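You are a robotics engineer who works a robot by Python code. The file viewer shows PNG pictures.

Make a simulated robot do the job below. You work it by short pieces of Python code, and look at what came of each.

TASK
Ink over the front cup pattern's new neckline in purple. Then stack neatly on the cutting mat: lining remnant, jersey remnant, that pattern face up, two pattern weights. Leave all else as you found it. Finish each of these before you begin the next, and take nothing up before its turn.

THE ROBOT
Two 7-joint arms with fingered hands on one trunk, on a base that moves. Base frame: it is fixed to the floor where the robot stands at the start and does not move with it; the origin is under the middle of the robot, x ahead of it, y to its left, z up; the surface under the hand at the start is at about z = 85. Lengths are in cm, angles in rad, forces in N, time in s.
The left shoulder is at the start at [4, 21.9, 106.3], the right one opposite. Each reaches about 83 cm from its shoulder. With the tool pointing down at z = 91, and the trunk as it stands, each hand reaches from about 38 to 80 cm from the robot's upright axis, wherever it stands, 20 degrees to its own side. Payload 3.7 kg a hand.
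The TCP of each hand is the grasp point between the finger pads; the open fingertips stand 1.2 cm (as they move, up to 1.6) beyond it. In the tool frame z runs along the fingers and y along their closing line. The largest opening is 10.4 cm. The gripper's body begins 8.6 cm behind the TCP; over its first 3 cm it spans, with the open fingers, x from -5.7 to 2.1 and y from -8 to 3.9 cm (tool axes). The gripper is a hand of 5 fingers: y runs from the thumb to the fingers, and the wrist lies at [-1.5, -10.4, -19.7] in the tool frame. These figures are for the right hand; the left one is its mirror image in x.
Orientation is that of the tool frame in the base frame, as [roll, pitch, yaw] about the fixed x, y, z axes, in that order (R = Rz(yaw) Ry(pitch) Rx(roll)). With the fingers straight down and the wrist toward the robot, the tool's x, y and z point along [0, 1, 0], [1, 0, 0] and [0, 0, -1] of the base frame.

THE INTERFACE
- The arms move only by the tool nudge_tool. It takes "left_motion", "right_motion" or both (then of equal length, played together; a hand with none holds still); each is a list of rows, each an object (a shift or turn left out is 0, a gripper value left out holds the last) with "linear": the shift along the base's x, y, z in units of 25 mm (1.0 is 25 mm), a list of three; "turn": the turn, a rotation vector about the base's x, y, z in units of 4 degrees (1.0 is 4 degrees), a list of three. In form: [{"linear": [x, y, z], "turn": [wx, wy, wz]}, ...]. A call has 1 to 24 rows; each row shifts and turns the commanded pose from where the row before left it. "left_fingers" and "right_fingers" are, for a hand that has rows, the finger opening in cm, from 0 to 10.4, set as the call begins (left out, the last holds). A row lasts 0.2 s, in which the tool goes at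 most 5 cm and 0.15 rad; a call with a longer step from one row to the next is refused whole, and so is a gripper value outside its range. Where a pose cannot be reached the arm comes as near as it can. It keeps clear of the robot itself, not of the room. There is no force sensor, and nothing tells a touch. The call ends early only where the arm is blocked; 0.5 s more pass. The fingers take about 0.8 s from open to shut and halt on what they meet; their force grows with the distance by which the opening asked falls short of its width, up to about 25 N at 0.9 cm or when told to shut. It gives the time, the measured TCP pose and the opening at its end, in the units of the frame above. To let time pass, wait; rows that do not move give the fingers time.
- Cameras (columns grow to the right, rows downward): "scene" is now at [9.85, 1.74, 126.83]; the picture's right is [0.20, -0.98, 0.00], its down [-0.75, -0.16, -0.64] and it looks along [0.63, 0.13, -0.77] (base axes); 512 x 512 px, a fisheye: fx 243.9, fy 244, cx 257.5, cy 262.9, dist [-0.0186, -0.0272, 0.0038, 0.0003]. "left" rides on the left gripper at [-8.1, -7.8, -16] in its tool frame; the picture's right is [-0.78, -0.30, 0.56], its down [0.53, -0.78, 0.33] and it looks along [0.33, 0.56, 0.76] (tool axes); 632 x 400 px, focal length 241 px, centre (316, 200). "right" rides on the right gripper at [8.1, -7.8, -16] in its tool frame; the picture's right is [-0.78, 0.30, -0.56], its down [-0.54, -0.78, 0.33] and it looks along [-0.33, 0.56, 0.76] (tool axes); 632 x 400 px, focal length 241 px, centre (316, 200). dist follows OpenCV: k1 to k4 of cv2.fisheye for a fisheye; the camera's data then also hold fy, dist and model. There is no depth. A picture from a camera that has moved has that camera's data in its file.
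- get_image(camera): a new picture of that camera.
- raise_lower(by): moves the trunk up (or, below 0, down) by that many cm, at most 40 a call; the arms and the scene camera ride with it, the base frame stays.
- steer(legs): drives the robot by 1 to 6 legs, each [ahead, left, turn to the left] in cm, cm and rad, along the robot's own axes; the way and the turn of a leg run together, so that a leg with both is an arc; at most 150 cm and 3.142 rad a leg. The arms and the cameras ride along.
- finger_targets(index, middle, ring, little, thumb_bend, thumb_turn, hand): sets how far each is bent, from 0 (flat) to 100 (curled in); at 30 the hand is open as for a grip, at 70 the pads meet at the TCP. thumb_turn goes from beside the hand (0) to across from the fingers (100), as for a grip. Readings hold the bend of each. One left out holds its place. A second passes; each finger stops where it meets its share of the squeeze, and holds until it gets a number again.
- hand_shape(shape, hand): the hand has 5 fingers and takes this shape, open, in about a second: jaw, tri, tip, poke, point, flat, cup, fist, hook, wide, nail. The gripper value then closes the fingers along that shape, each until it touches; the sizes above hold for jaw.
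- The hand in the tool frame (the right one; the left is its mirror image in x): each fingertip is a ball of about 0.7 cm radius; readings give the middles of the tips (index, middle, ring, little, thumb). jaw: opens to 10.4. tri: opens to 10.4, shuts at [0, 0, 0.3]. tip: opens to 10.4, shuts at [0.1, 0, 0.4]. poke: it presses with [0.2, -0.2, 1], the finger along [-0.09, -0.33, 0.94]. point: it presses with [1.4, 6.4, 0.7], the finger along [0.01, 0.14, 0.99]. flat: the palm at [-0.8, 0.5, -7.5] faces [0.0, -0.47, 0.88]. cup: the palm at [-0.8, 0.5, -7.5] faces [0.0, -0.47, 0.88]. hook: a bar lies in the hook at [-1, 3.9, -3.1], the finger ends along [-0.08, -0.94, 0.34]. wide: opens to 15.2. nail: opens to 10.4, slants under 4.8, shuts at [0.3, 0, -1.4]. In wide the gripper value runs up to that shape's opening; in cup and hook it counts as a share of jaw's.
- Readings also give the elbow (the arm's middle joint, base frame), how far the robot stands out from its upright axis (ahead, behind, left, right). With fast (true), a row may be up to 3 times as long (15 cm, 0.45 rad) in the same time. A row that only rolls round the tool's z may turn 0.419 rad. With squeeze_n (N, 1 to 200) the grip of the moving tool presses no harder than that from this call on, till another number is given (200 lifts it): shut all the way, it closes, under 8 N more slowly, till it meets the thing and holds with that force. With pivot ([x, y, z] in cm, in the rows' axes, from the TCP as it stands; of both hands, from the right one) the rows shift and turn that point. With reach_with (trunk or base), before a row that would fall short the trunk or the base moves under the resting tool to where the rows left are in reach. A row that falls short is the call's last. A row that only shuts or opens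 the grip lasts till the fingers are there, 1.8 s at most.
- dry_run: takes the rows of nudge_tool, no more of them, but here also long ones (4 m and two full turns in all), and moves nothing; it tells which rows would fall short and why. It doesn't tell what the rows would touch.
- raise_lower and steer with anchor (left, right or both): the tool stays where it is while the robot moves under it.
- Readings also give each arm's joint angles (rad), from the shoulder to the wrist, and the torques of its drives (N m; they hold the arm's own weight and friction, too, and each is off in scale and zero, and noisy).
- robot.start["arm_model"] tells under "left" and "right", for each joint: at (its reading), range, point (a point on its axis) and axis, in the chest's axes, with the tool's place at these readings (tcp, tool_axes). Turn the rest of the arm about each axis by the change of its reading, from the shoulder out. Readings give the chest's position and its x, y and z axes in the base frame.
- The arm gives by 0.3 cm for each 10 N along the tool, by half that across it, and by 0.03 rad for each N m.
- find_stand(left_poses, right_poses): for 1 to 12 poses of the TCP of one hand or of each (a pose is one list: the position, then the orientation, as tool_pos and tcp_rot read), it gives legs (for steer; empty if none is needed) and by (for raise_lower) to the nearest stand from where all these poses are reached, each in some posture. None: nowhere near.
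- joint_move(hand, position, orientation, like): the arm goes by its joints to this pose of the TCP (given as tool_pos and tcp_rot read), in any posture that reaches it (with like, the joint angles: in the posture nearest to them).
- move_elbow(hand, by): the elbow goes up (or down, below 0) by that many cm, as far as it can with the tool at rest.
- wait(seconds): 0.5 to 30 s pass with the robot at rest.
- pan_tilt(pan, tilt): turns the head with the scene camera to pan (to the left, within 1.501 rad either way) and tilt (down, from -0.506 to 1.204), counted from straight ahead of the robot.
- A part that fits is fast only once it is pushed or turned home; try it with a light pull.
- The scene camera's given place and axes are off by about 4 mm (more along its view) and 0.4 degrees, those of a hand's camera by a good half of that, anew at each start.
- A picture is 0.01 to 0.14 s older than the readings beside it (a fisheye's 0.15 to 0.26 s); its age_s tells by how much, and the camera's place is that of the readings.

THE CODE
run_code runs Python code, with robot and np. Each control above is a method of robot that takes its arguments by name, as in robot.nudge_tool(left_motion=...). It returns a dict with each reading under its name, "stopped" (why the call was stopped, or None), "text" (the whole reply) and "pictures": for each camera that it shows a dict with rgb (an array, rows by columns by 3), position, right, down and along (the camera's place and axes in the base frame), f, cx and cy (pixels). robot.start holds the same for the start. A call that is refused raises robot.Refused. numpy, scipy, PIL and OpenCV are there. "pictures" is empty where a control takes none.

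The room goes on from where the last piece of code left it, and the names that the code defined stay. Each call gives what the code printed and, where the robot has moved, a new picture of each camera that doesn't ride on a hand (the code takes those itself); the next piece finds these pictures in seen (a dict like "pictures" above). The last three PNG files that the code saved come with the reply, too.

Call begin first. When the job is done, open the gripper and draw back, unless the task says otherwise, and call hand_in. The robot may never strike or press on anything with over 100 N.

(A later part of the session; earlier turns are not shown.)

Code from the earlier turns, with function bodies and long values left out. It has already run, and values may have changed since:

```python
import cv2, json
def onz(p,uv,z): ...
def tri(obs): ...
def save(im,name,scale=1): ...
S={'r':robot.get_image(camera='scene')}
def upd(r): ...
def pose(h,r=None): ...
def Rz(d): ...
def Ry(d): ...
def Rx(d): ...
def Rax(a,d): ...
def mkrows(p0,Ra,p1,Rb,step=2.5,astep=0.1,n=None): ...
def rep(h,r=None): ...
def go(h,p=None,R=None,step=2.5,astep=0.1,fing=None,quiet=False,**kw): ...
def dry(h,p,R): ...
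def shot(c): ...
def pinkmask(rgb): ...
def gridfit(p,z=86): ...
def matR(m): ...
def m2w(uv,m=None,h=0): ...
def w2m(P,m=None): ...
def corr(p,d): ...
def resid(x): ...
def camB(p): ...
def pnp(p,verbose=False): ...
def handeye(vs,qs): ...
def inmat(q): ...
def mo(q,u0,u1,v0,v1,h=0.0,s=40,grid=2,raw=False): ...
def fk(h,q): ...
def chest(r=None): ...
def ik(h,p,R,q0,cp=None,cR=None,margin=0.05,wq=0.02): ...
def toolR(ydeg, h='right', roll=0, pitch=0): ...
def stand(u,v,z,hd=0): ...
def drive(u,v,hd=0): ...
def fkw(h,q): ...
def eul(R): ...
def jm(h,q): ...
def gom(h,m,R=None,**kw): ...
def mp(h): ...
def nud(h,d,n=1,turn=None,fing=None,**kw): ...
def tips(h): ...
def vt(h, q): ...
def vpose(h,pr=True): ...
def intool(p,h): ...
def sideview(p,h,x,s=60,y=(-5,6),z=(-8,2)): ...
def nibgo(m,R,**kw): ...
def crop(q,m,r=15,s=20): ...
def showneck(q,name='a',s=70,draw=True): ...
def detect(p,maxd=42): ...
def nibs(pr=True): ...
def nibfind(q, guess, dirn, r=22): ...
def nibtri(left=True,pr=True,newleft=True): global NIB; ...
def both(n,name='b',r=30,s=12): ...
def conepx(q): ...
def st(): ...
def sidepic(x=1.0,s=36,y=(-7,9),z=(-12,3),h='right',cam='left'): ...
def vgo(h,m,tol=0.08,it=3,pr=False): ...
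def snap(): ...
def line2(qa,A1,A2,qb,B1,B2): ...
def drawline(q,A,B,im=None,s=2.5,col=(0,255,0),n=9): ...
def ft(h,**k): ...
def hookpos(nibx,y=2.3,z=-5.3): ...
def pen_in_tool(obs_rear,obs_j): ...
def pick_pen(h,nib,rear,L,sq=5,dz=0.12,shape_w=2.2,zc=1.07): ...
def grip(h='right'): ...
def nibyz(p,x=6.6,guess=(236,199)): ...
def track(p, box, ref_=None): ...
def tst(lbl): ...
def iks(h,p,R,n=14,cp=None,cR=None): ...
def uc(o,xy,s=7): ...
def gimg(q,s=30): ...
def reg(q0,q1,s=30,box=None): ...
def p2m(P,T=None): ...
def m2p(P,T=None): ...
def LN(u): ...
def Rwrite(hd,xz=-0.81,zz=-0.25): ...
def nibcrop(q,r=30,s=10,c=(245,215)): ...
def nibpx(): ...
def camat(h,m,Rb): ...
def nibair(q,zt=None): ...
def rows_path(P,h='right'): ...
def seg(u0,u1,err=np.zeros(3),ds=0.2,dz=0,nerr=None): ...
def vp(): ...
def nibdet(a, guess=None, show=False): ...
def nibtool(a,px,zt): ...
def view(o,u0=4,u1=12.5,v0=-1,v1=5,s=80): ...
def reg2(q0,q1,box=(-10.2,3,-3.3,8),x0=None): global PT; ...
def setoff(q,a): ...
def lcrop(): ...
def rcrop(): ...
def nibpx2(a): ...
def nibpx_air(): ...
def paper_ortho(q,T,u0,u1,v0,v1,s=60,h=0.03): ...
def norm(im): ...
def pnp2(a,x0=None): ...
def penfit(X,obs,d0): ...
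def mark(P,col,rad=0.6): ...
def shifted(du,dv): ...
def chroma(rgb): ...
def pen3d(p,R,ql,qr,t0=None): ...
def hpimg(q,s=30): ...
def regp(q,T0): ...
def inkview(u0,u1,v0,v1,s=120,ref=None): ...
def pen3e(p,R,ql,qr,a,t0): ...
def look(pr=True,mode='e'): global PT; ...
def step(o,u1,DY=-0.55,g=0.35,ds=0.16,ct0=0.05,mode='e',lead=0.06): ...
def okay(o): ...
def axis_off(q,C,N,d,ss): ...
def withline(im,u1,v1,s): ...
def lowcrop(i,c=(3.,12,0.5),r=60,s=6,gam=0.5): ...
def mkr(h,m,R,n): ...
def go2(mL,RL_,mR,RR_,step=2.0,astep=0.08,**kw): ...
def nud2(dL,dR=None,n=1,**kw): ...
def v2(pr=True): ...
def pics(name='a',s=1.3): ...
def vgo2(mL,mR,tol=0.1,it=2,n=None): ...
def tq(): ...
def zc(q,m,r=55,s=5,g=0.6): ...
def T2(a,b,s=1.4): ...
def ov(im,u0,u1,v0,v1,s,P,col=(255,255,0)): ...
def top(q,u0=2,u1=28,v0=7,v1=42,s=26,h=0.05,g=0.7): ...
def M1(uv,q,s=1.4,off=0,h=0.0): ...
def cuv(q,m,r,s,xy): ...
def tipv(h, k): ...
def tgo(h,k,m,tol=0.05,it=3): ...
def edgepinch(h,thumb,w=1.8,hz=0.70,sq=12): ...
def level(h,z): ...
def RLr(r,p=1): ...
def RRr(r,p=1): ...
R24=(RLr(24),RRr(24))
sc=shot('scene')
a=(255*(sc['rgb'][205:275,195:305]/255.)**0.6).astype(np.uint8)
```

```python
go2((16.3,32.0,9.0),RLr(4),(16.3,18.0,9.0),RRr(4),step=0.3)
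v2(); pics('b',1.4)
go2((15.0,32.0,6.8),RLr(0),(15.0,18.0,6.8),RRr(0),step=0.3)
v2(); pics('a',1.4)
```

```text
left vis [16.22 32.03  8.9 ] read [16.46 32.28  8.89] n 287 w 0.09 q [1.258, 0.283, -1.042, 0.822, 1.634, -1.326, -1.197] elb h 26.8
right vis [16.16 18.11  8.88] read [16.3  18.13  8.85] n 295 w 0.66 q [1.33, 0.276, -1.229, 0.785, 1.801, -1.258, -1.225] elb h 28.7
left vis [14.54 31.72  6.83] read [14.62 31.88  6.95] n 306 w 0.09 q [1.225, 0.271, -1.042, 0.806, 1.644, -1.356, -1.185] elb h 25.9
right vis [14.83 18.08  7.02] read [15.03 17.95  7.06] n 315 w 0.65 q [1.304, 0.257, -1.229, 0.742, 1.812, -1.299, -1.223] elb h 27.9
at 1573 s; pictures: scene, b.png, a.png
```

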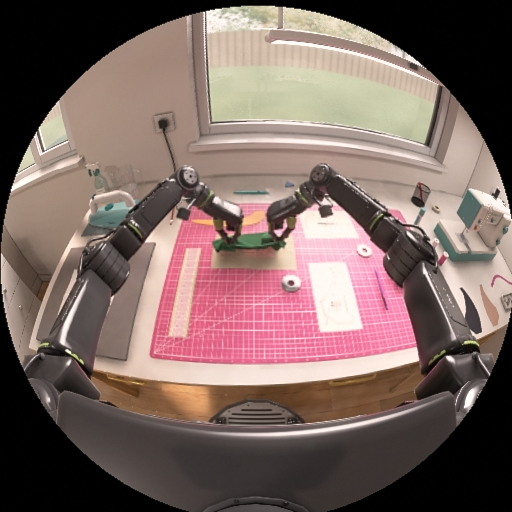

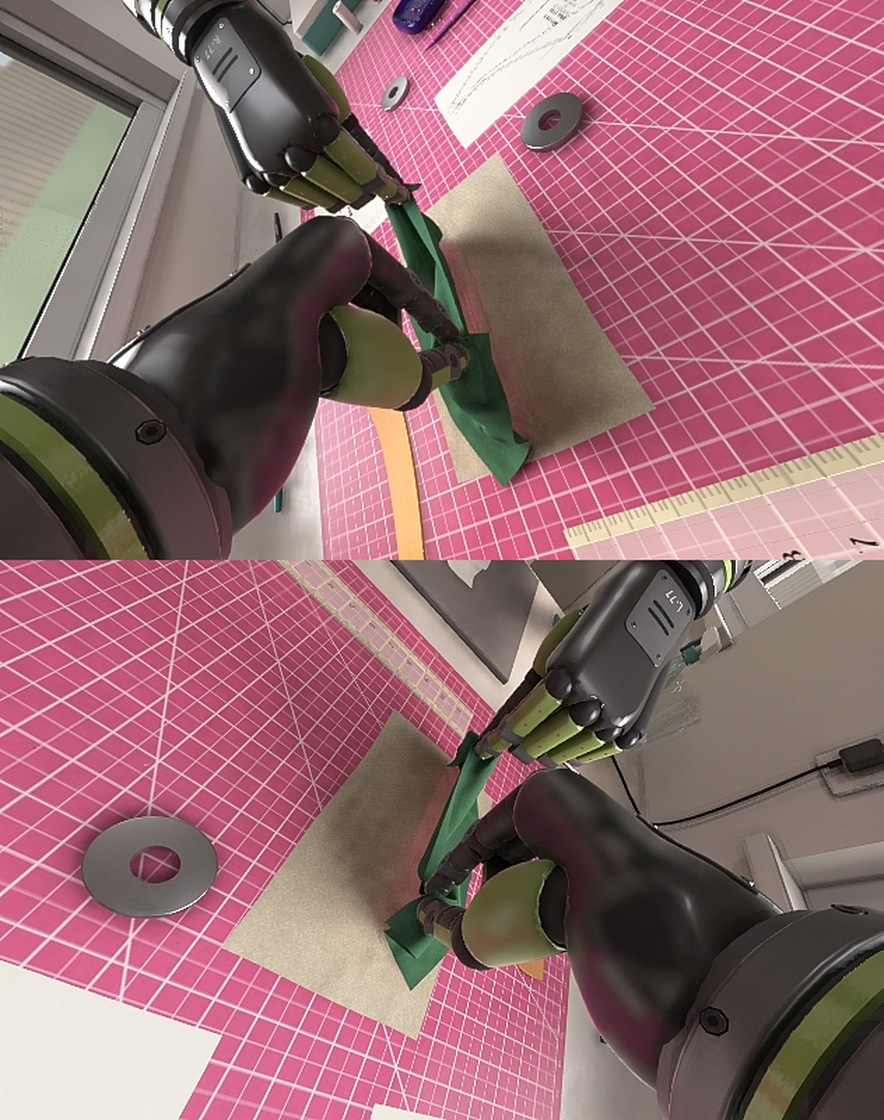

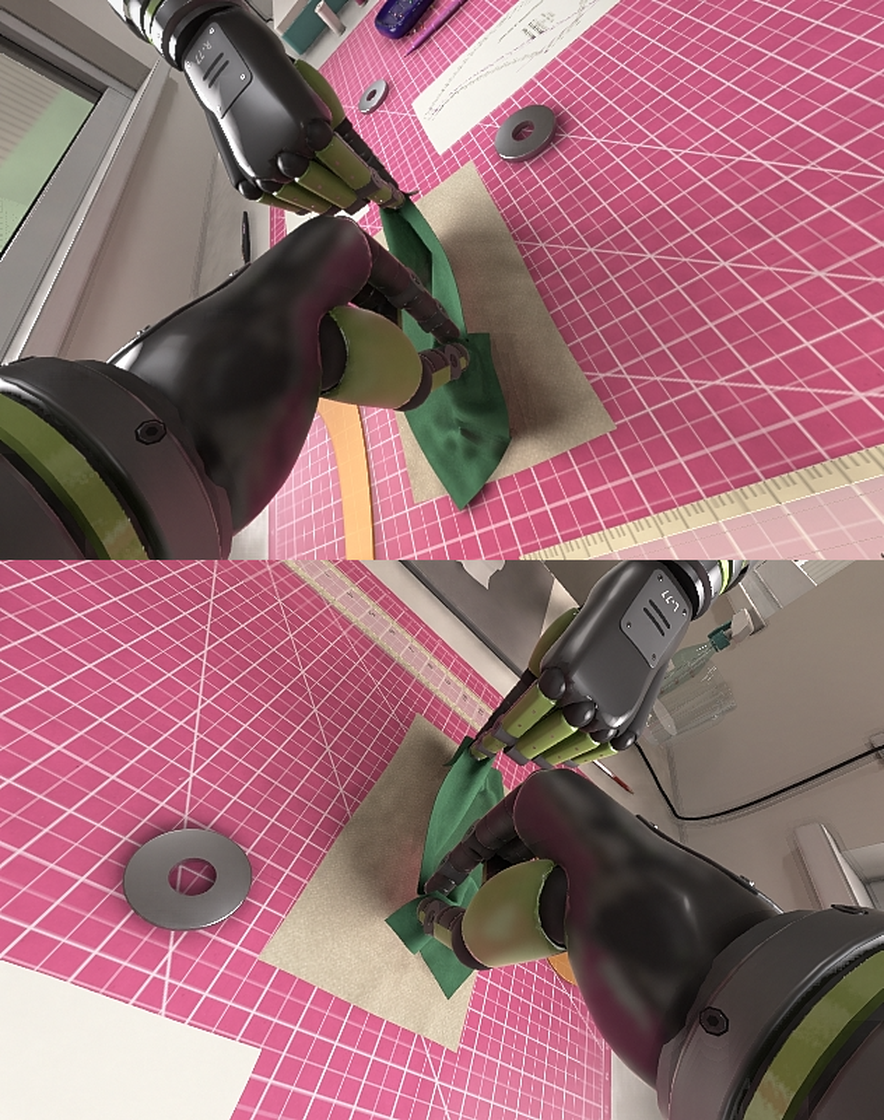

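```python
LIN=np.array([[24.68,37.9],[23.92,12.12],[8.85,12.6],[9.85,38.35]])
print(M1((467,510),S['qleft']),M1((449,999),S['qright'],off=560))
save(np.vstack([top(S['qleft']),top(S['qright'])]),'a')
sc=shot('scene'); a=(255*(sc['rgb'][205:275,195:305]/255.)**0.6).astype(np.uint8); save(a,'c',10)
```

```text
[20.51215328 39.38199762  0.        ] [22.1149644  15.14607502  0.        ]
at 1577 s; pictures: a.png, c.png
```

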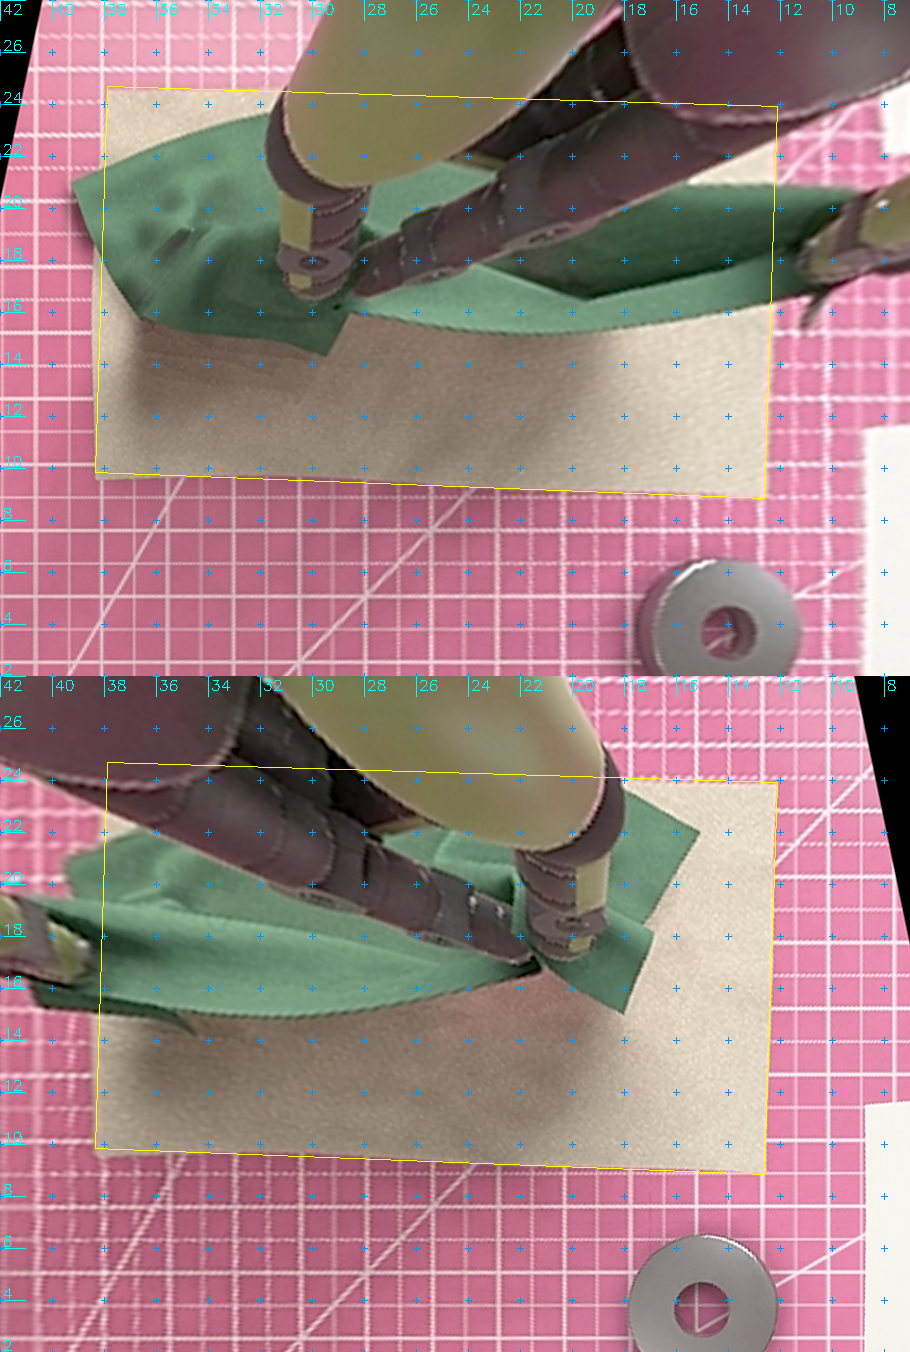

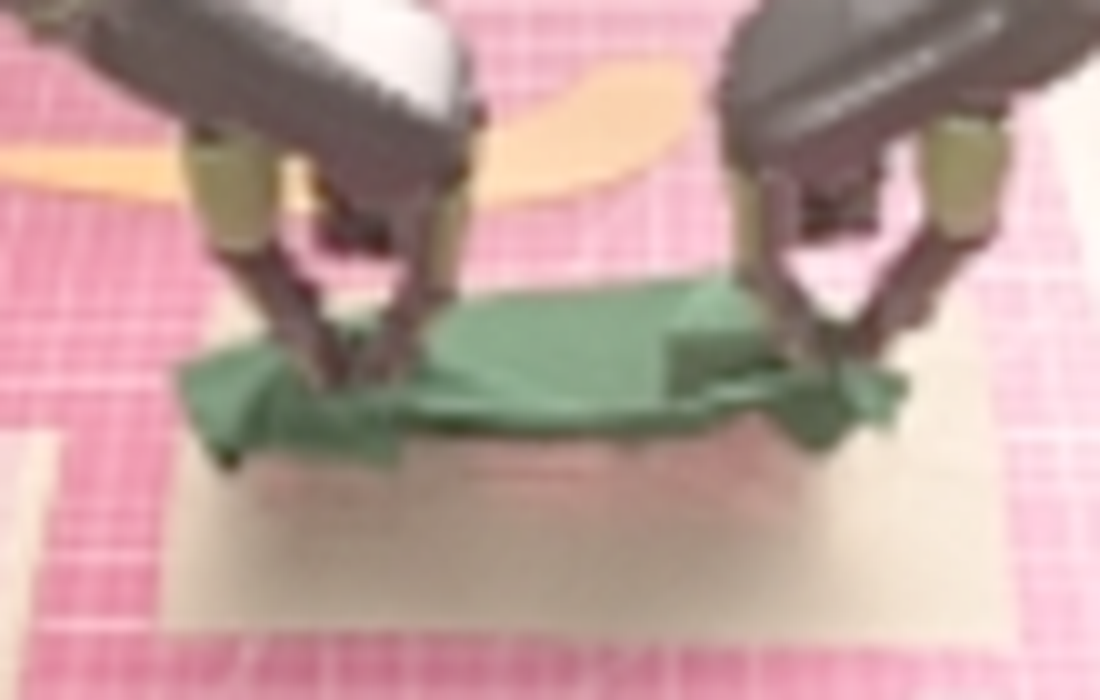

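```python
go2((12.6,31.9,4.4),RLr(0),(12.4,17.9,4.4),RRr(0),step=0.3)
go2((10.7,32.0,2.0),RLr(0),(10.3,17.9,2.0),RRr(0),step=0.3)
v2(); pics('b',1.4); save(np.vstack([top(S['qleft']),top(S['qright'])]),'a')
def scz(name='c'):
    sc=shot('scene'); a=(255*(sc['rgb'][215:285,195:305]/255.)**0.6).astype(np.uint8); save(a,name,10)
scz()
```

```text
left vis [10.76 31.7   1.99] read [10.89 31.99  2.04] n 278 w 0.09 q [1.103, 0.379, -1.094, 1.04, 1.637, -1.25, -1.105] elb h 22.4
right vis [10.04 18.    1.82] read [10.24 17.96  1.84] n 272 w 0.63 q [1.189, 0.408, -1.293, 1.063, 1.789, -1.152, -1.105] elb h 24.6
at 1591 s; pictures: scene, b.png, a.png, c.png
```

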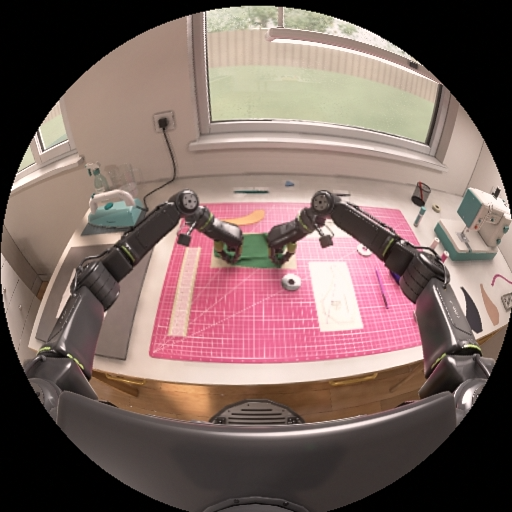

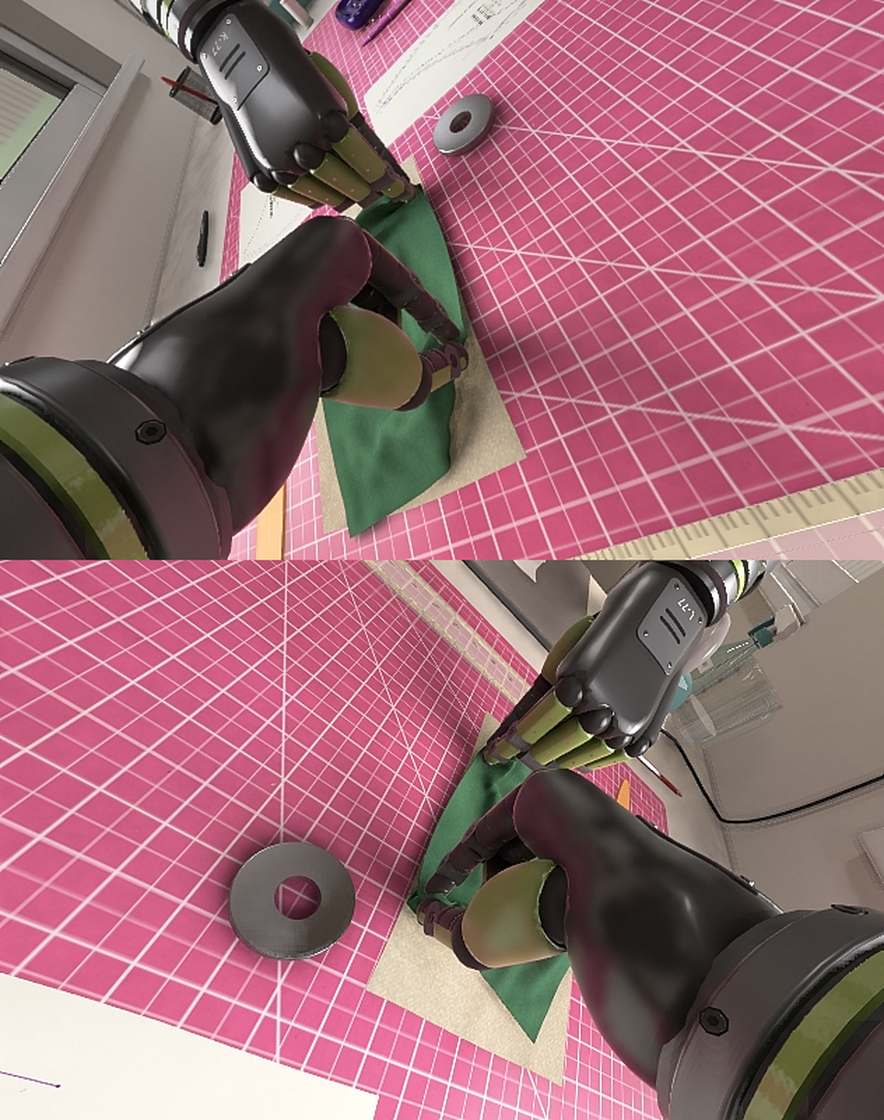

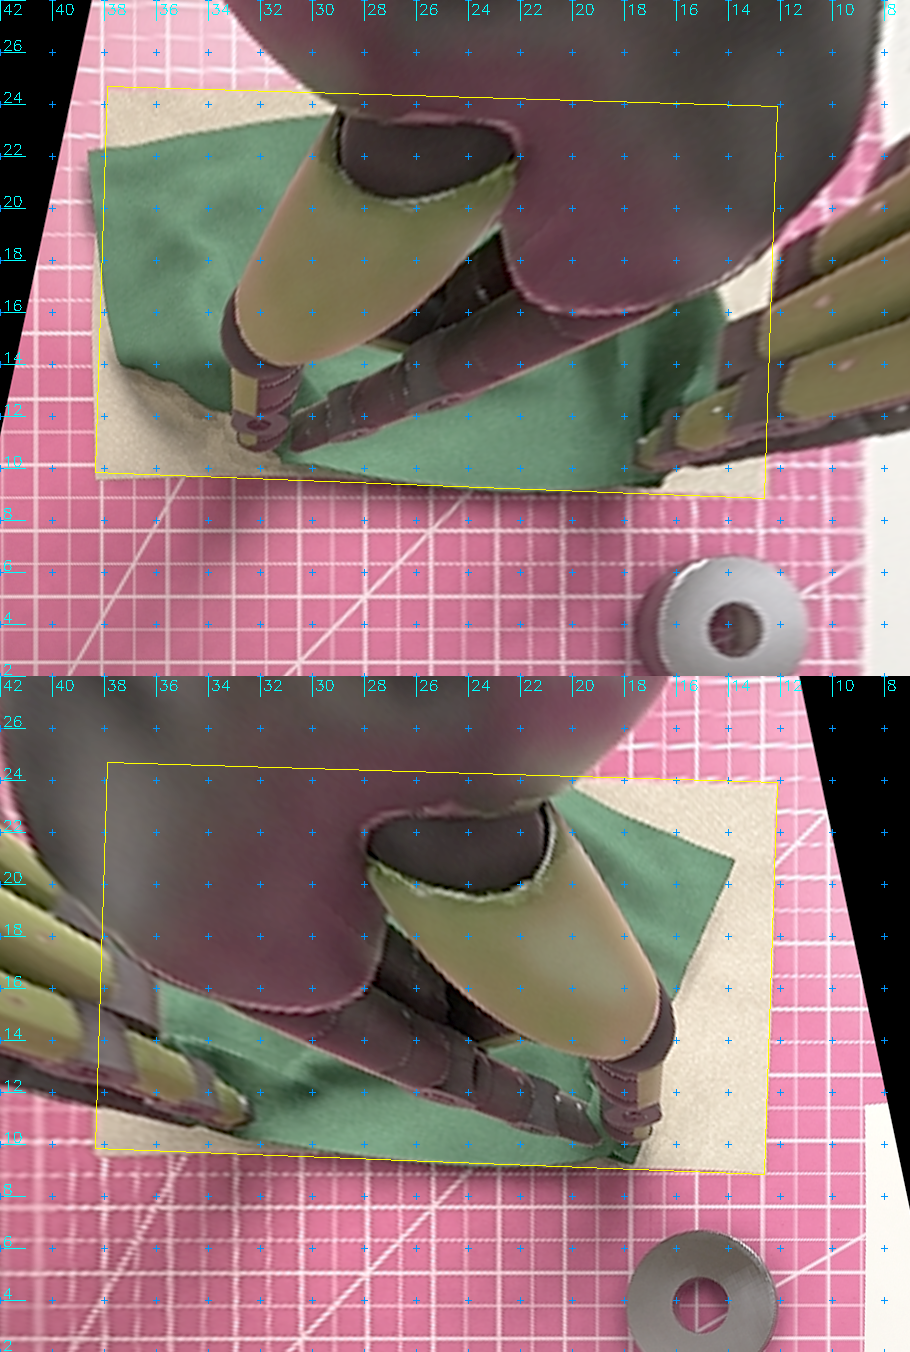

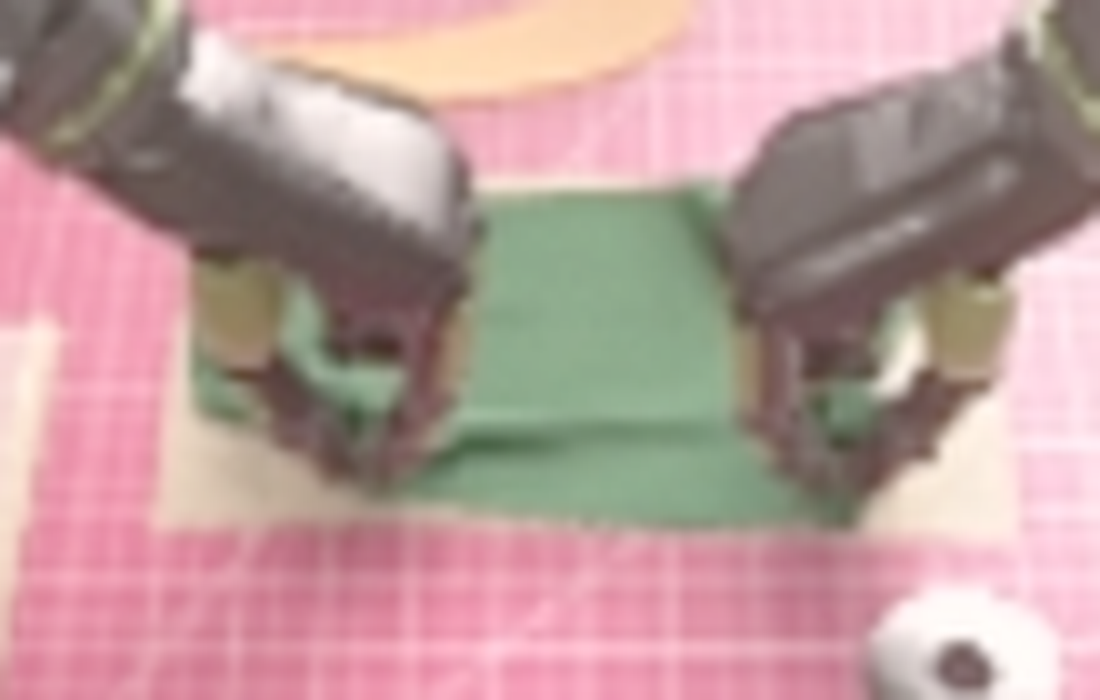

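```python
go2((11.9,32.0,5.0),RLr(0),(11.5,17.9,5.0),RRr(0),step=0.3)
v2(); save(np.hstack([zc(S['qleft'],(14,33,3),r=70,s=6,g=0.5),zc(S['qright'],(14,17,3),r=70,s=6,g=0.5)]),'a'); scz()
```

```text
left vis [11.67 31.69  4.98] read [11.87 31.85  5.06] n 305 w 0.09 q [1.159, 0.37, -1.079, 1.033, 1.641, -1.297, -1.072] elb h 23.7
right vis [11.31 17.89  4.95] read [11.49 17.92  5.  ] n 307 w 0.63 q [1.255, 0.396, -1.295, 1.026, 1.829, -1.199, -1.112] elb h 26.2
at 1595 s; pictures: scene, a.png, c.png
```

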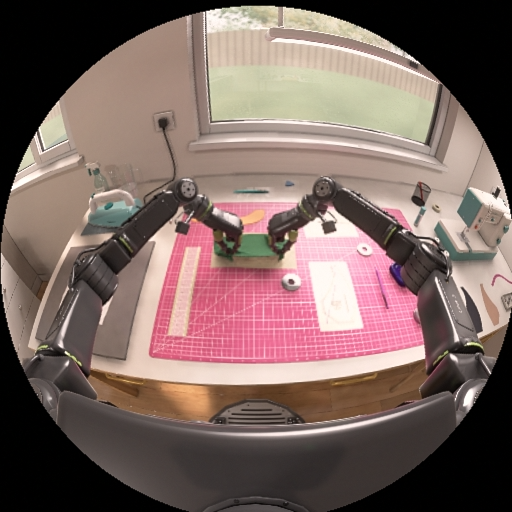

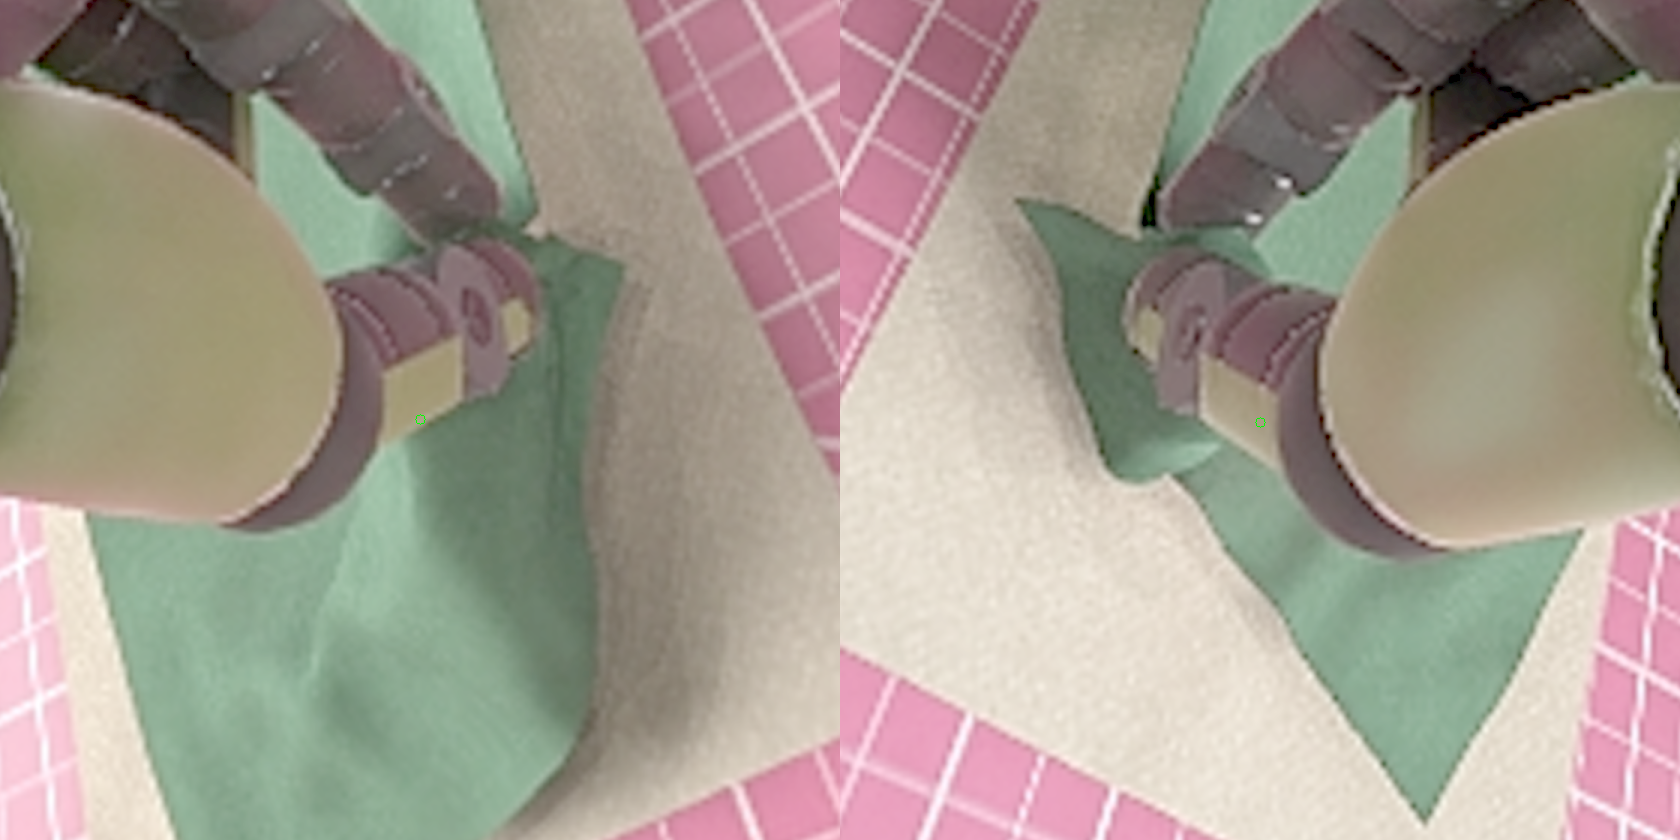

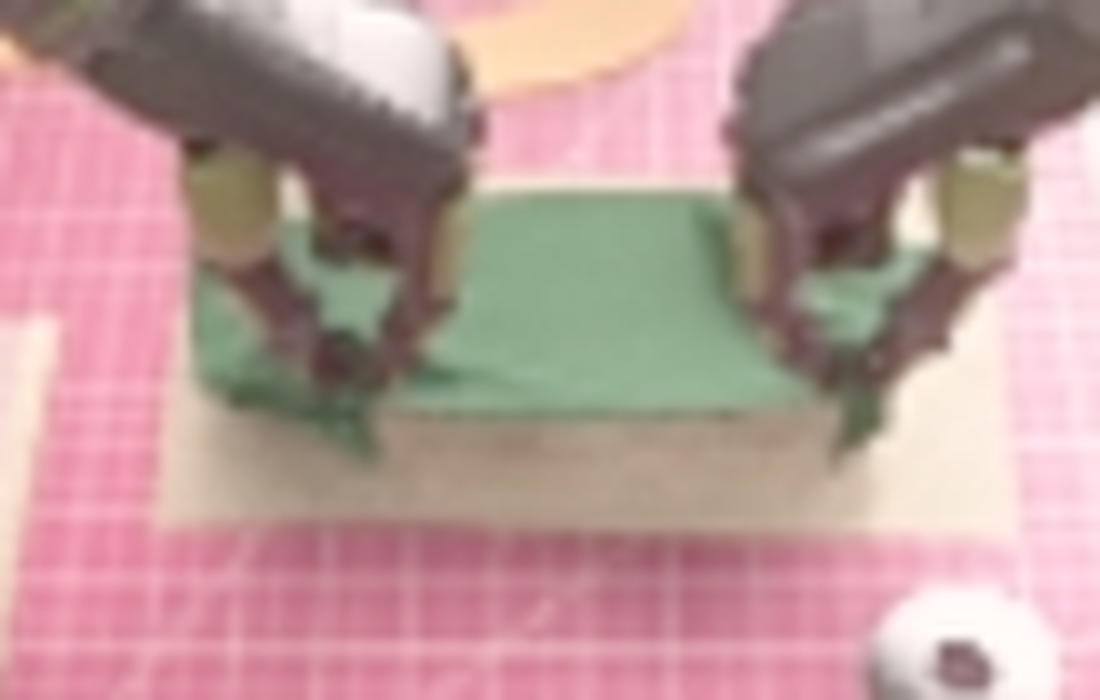

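```python
go2((11.9,32.0,5.3),RLr(6,22),(11.6,17.7,5.3),RRr(8,-24),step=0.3,astep=0.05)
v2(); pics('b',1.4); scz()
```

```text
left vis [11.89 31.85  5.18] read [12.13 32.03  5.06] n 210 w 0.07 q [0.958, 0.469, -0.88, 1.093, 1.873, -1.15, -1.363] elb h 19.4
right vis [11.55 17.62  5.28] read [11.71 17.61  5.28] n 300 w 0.63 q [1.4, 0.295, -1.517, 1.145, 1.487, -1.253, -0.81] elb h 30.1
at 1603 s; pictures: scene, b.png, c.png
```

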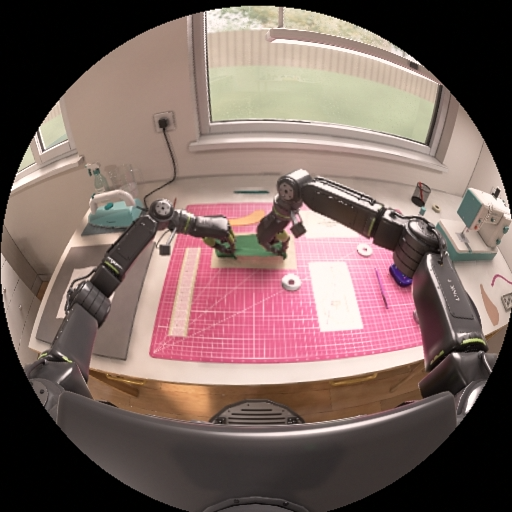

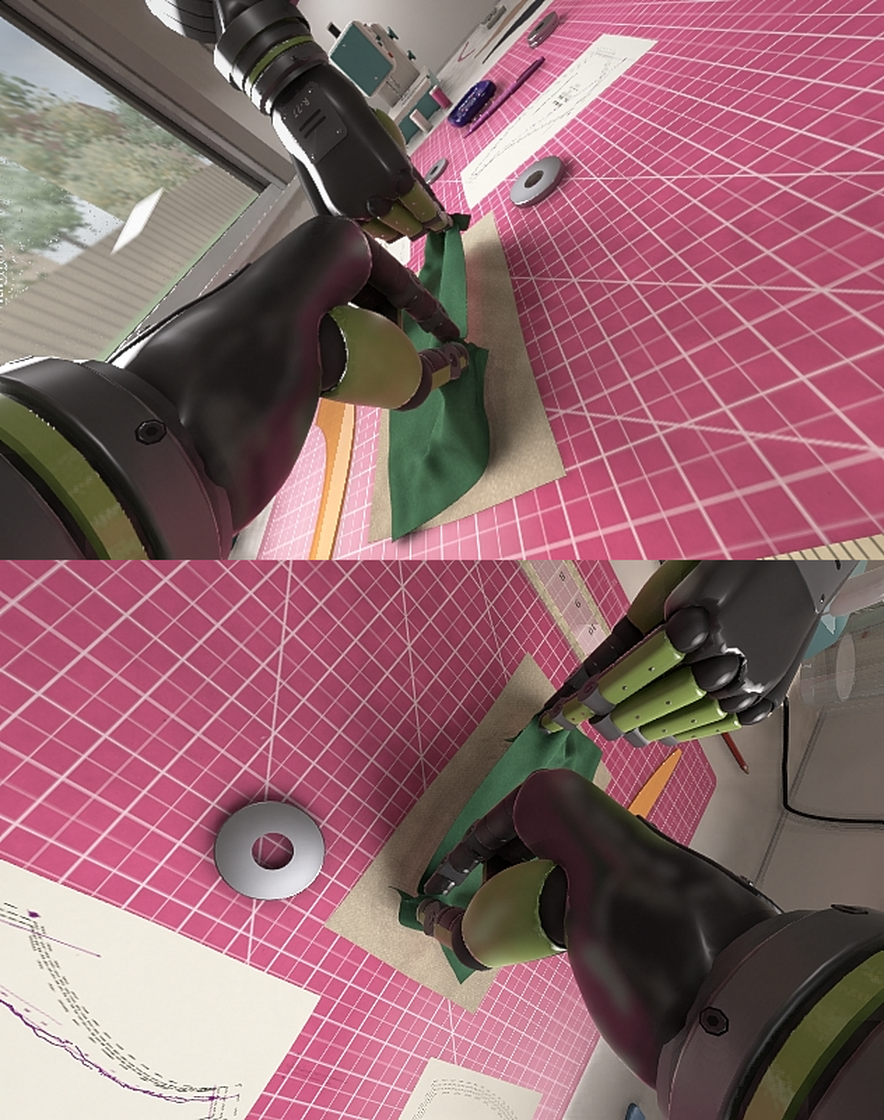

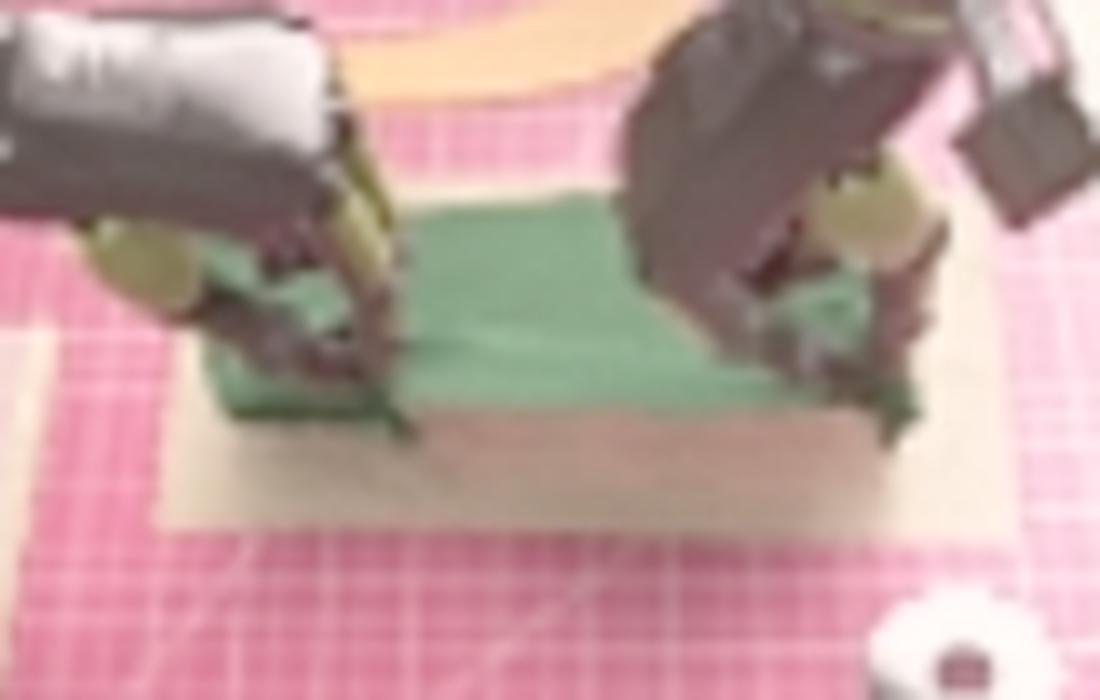

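```python
X=T2((462,231),(388,886)); T2((471,217),(399,921))
ims=[]
def snap():
    vpose('right',False); vpose('left',False)
    sc=shot('scene'); a=(255*(sc['rgb'][235:275,255:305]/255.)**0.6).astype(np.uint8)
    return np.vstack([zc(S['qright'],(11.5,17,2),r=50,s=4,g=0.5),cv2.resize(a,(400,320),interpolation=cv2.INTER_CUBIC)])
hz=5.28-X[2]
gom('right',(11.3,17.8,hz+0.1),RRr(8,-24),step=0.3,quiet=True); ims.append(snap())
gom('right',(11.0,19.5,hz-0.7),RRr(8,-24),step=0.3,quiet=True); ims.append(snap())
save(np.hstack(ims),'a',1.3)
```

```text
[10.79 16.83  2.26] [array([ 4.7, -2. ]), array([6.9, 3.5])]
[10.95 15.36  2.65] [array([-5.5,  1.6]), array([-7.8, -4.9])]
at 1617 s; pictures: scene, a.png
```

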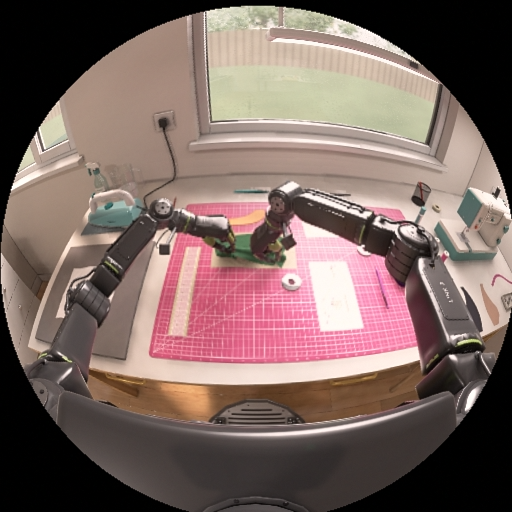

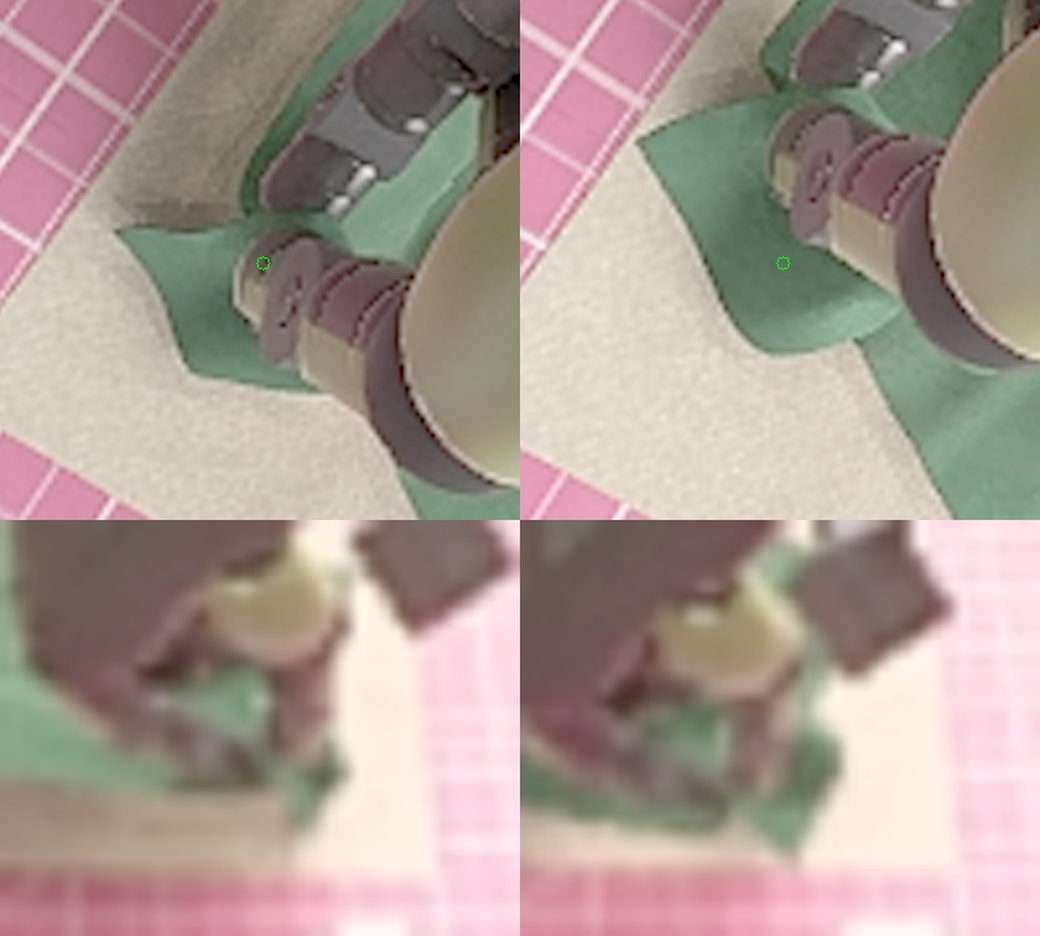

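```python
ims=[]
gom('right',(10.4,19.9,1.6),RRr(4,-14),step=0.25,astep=0.04,quiet=True); ims.append(snap())
gom('right',(10.0,18.2,1.55),RRr(0,-6),step=0.25,astep=0.04,quiet=True); ims.append(snap())
v2(); save(np.hstack(ims),'a',1.3); save(top(S['qright']),'b')
```

```text
left vis [11.88 31.84  5.17] read [12.12 32.01  5.06] n 217 w 0.07 q [0.962, 0.469, -0.88, 1.098, 1.873, -1.152, -1.356] elb h 19.5
right vis [ 9.87 18.29  1.42] read [10.04 18.33  1.43] n 286 w 0.64 q [1.243, 0.365, -1.375, 1.061, 1.719, -1.173, -1.011] elb h 25.5
at 1624 s; pictures: scene, a.png, b.png
```

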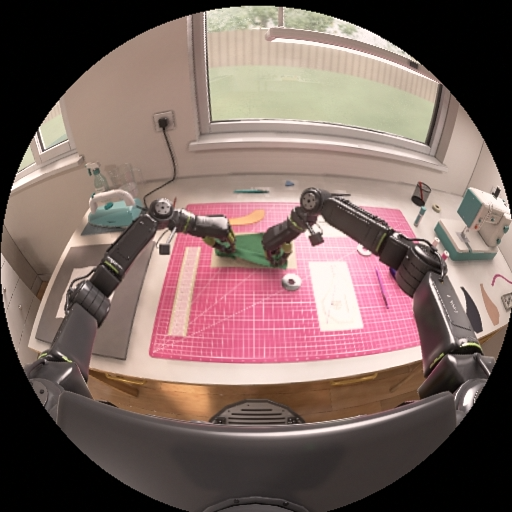

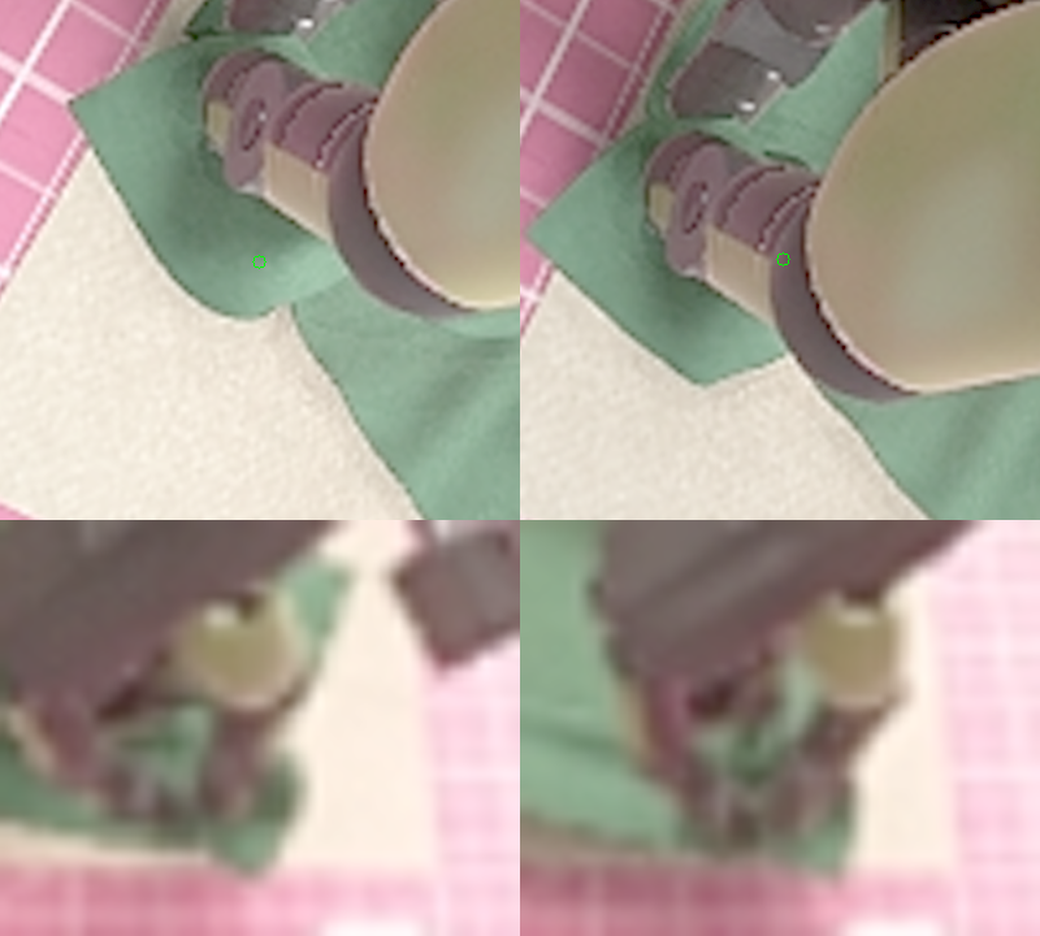

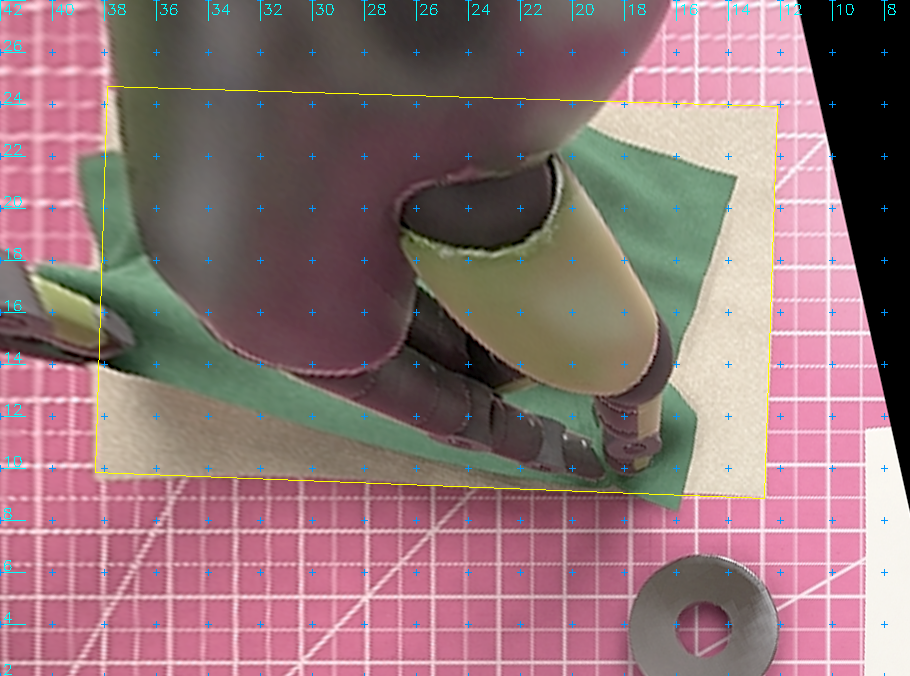

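```python
gom('right',(10.0,18.3,1.5),RRr(0,1),step=0.25,astep=0.04,quiet=True)
level('right',0.86); ims=[]
for k,w in enumerate((1.4,2.4,3.4)):
    nud('right',[0.08,-0.5,-0.02],n=2,fing=w,squeeze_n=200); vpose('right',False); print(w,tipv('right',0).round(2),tipv('right',4).round(2)); ims.append(top(S['qright'],6,26,9,25,s=28))
save(np.hstack(ims),'a')
```

```text
level [ 9.57 18.93  0.79] [ 9.87 17.45  0.97] 0.64
1.4 [ 9.73 19.09  0.73] [ 9.78 16.21  0.82]
2.4 [ 9.9  19.14  0.78] [ 9.91 15.18  0.71]
3.4 [10.08 19.28  0.84] [10.02 13.94  0.81]
at 1632 s; pictures: scene, a.png
```

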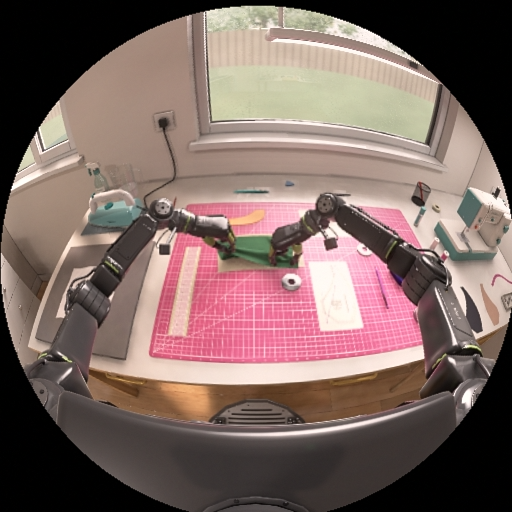

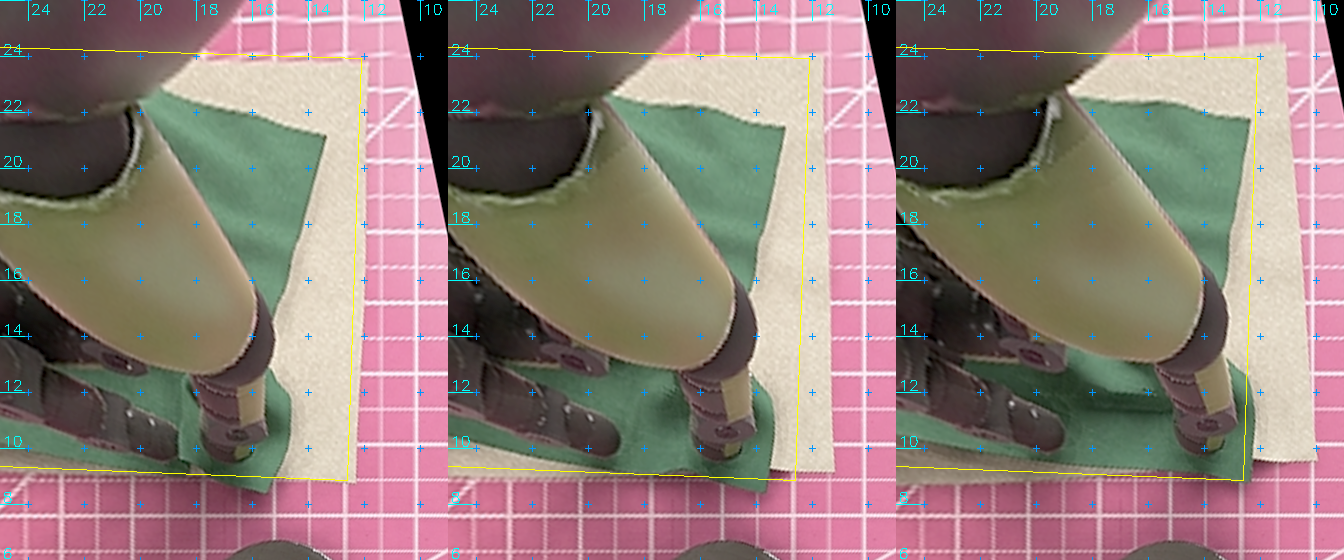

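```python
nud('right',[0,0,1.2],n=4); vpose('right'); t1=top(S['qright'],6,26,9,25,s=28)
nud('right',[0,0,4],n=4)
gom('right',(15,8,7),toolR(30),step=1.5)
v2(); pics('b',1.4); save(top(S['qright'],4,28,7,42,s=32),'a')
```

```text
vis [10.118 16.809  2.256] n 266 read [10.37 16.88  2.2 ] rot [-0.15 -0.    0.06]
right [72.19, 20.01, 92.55] [-3.14, -0.004, 1.888] w 3.35 q [1.311, 0.709, -1.426, 1.431, 1.239, -0.885, 0.236] elb [35.84, 3.18, 114.42] stop None
  err [ 0.15 -0.22  0.11] 0.25
left vis [11.87 31.77  5.18] read [11.98 32.07  5.06] n 218 w 0.07 q [0.958, 0.466, -0.881, 1.087, 1.873, -1.15, -1.367] elb h 19.9
right vis [15.08  7.83  7.16] read [15.19  7.81  7.11] n 197 w 3.35 q [1.311, 0.709, -1.426, 1.431, 1.239, -0.885, 0.236] elb h 29.0
at 1641 s; pictures: scene, b.png, a.png
```

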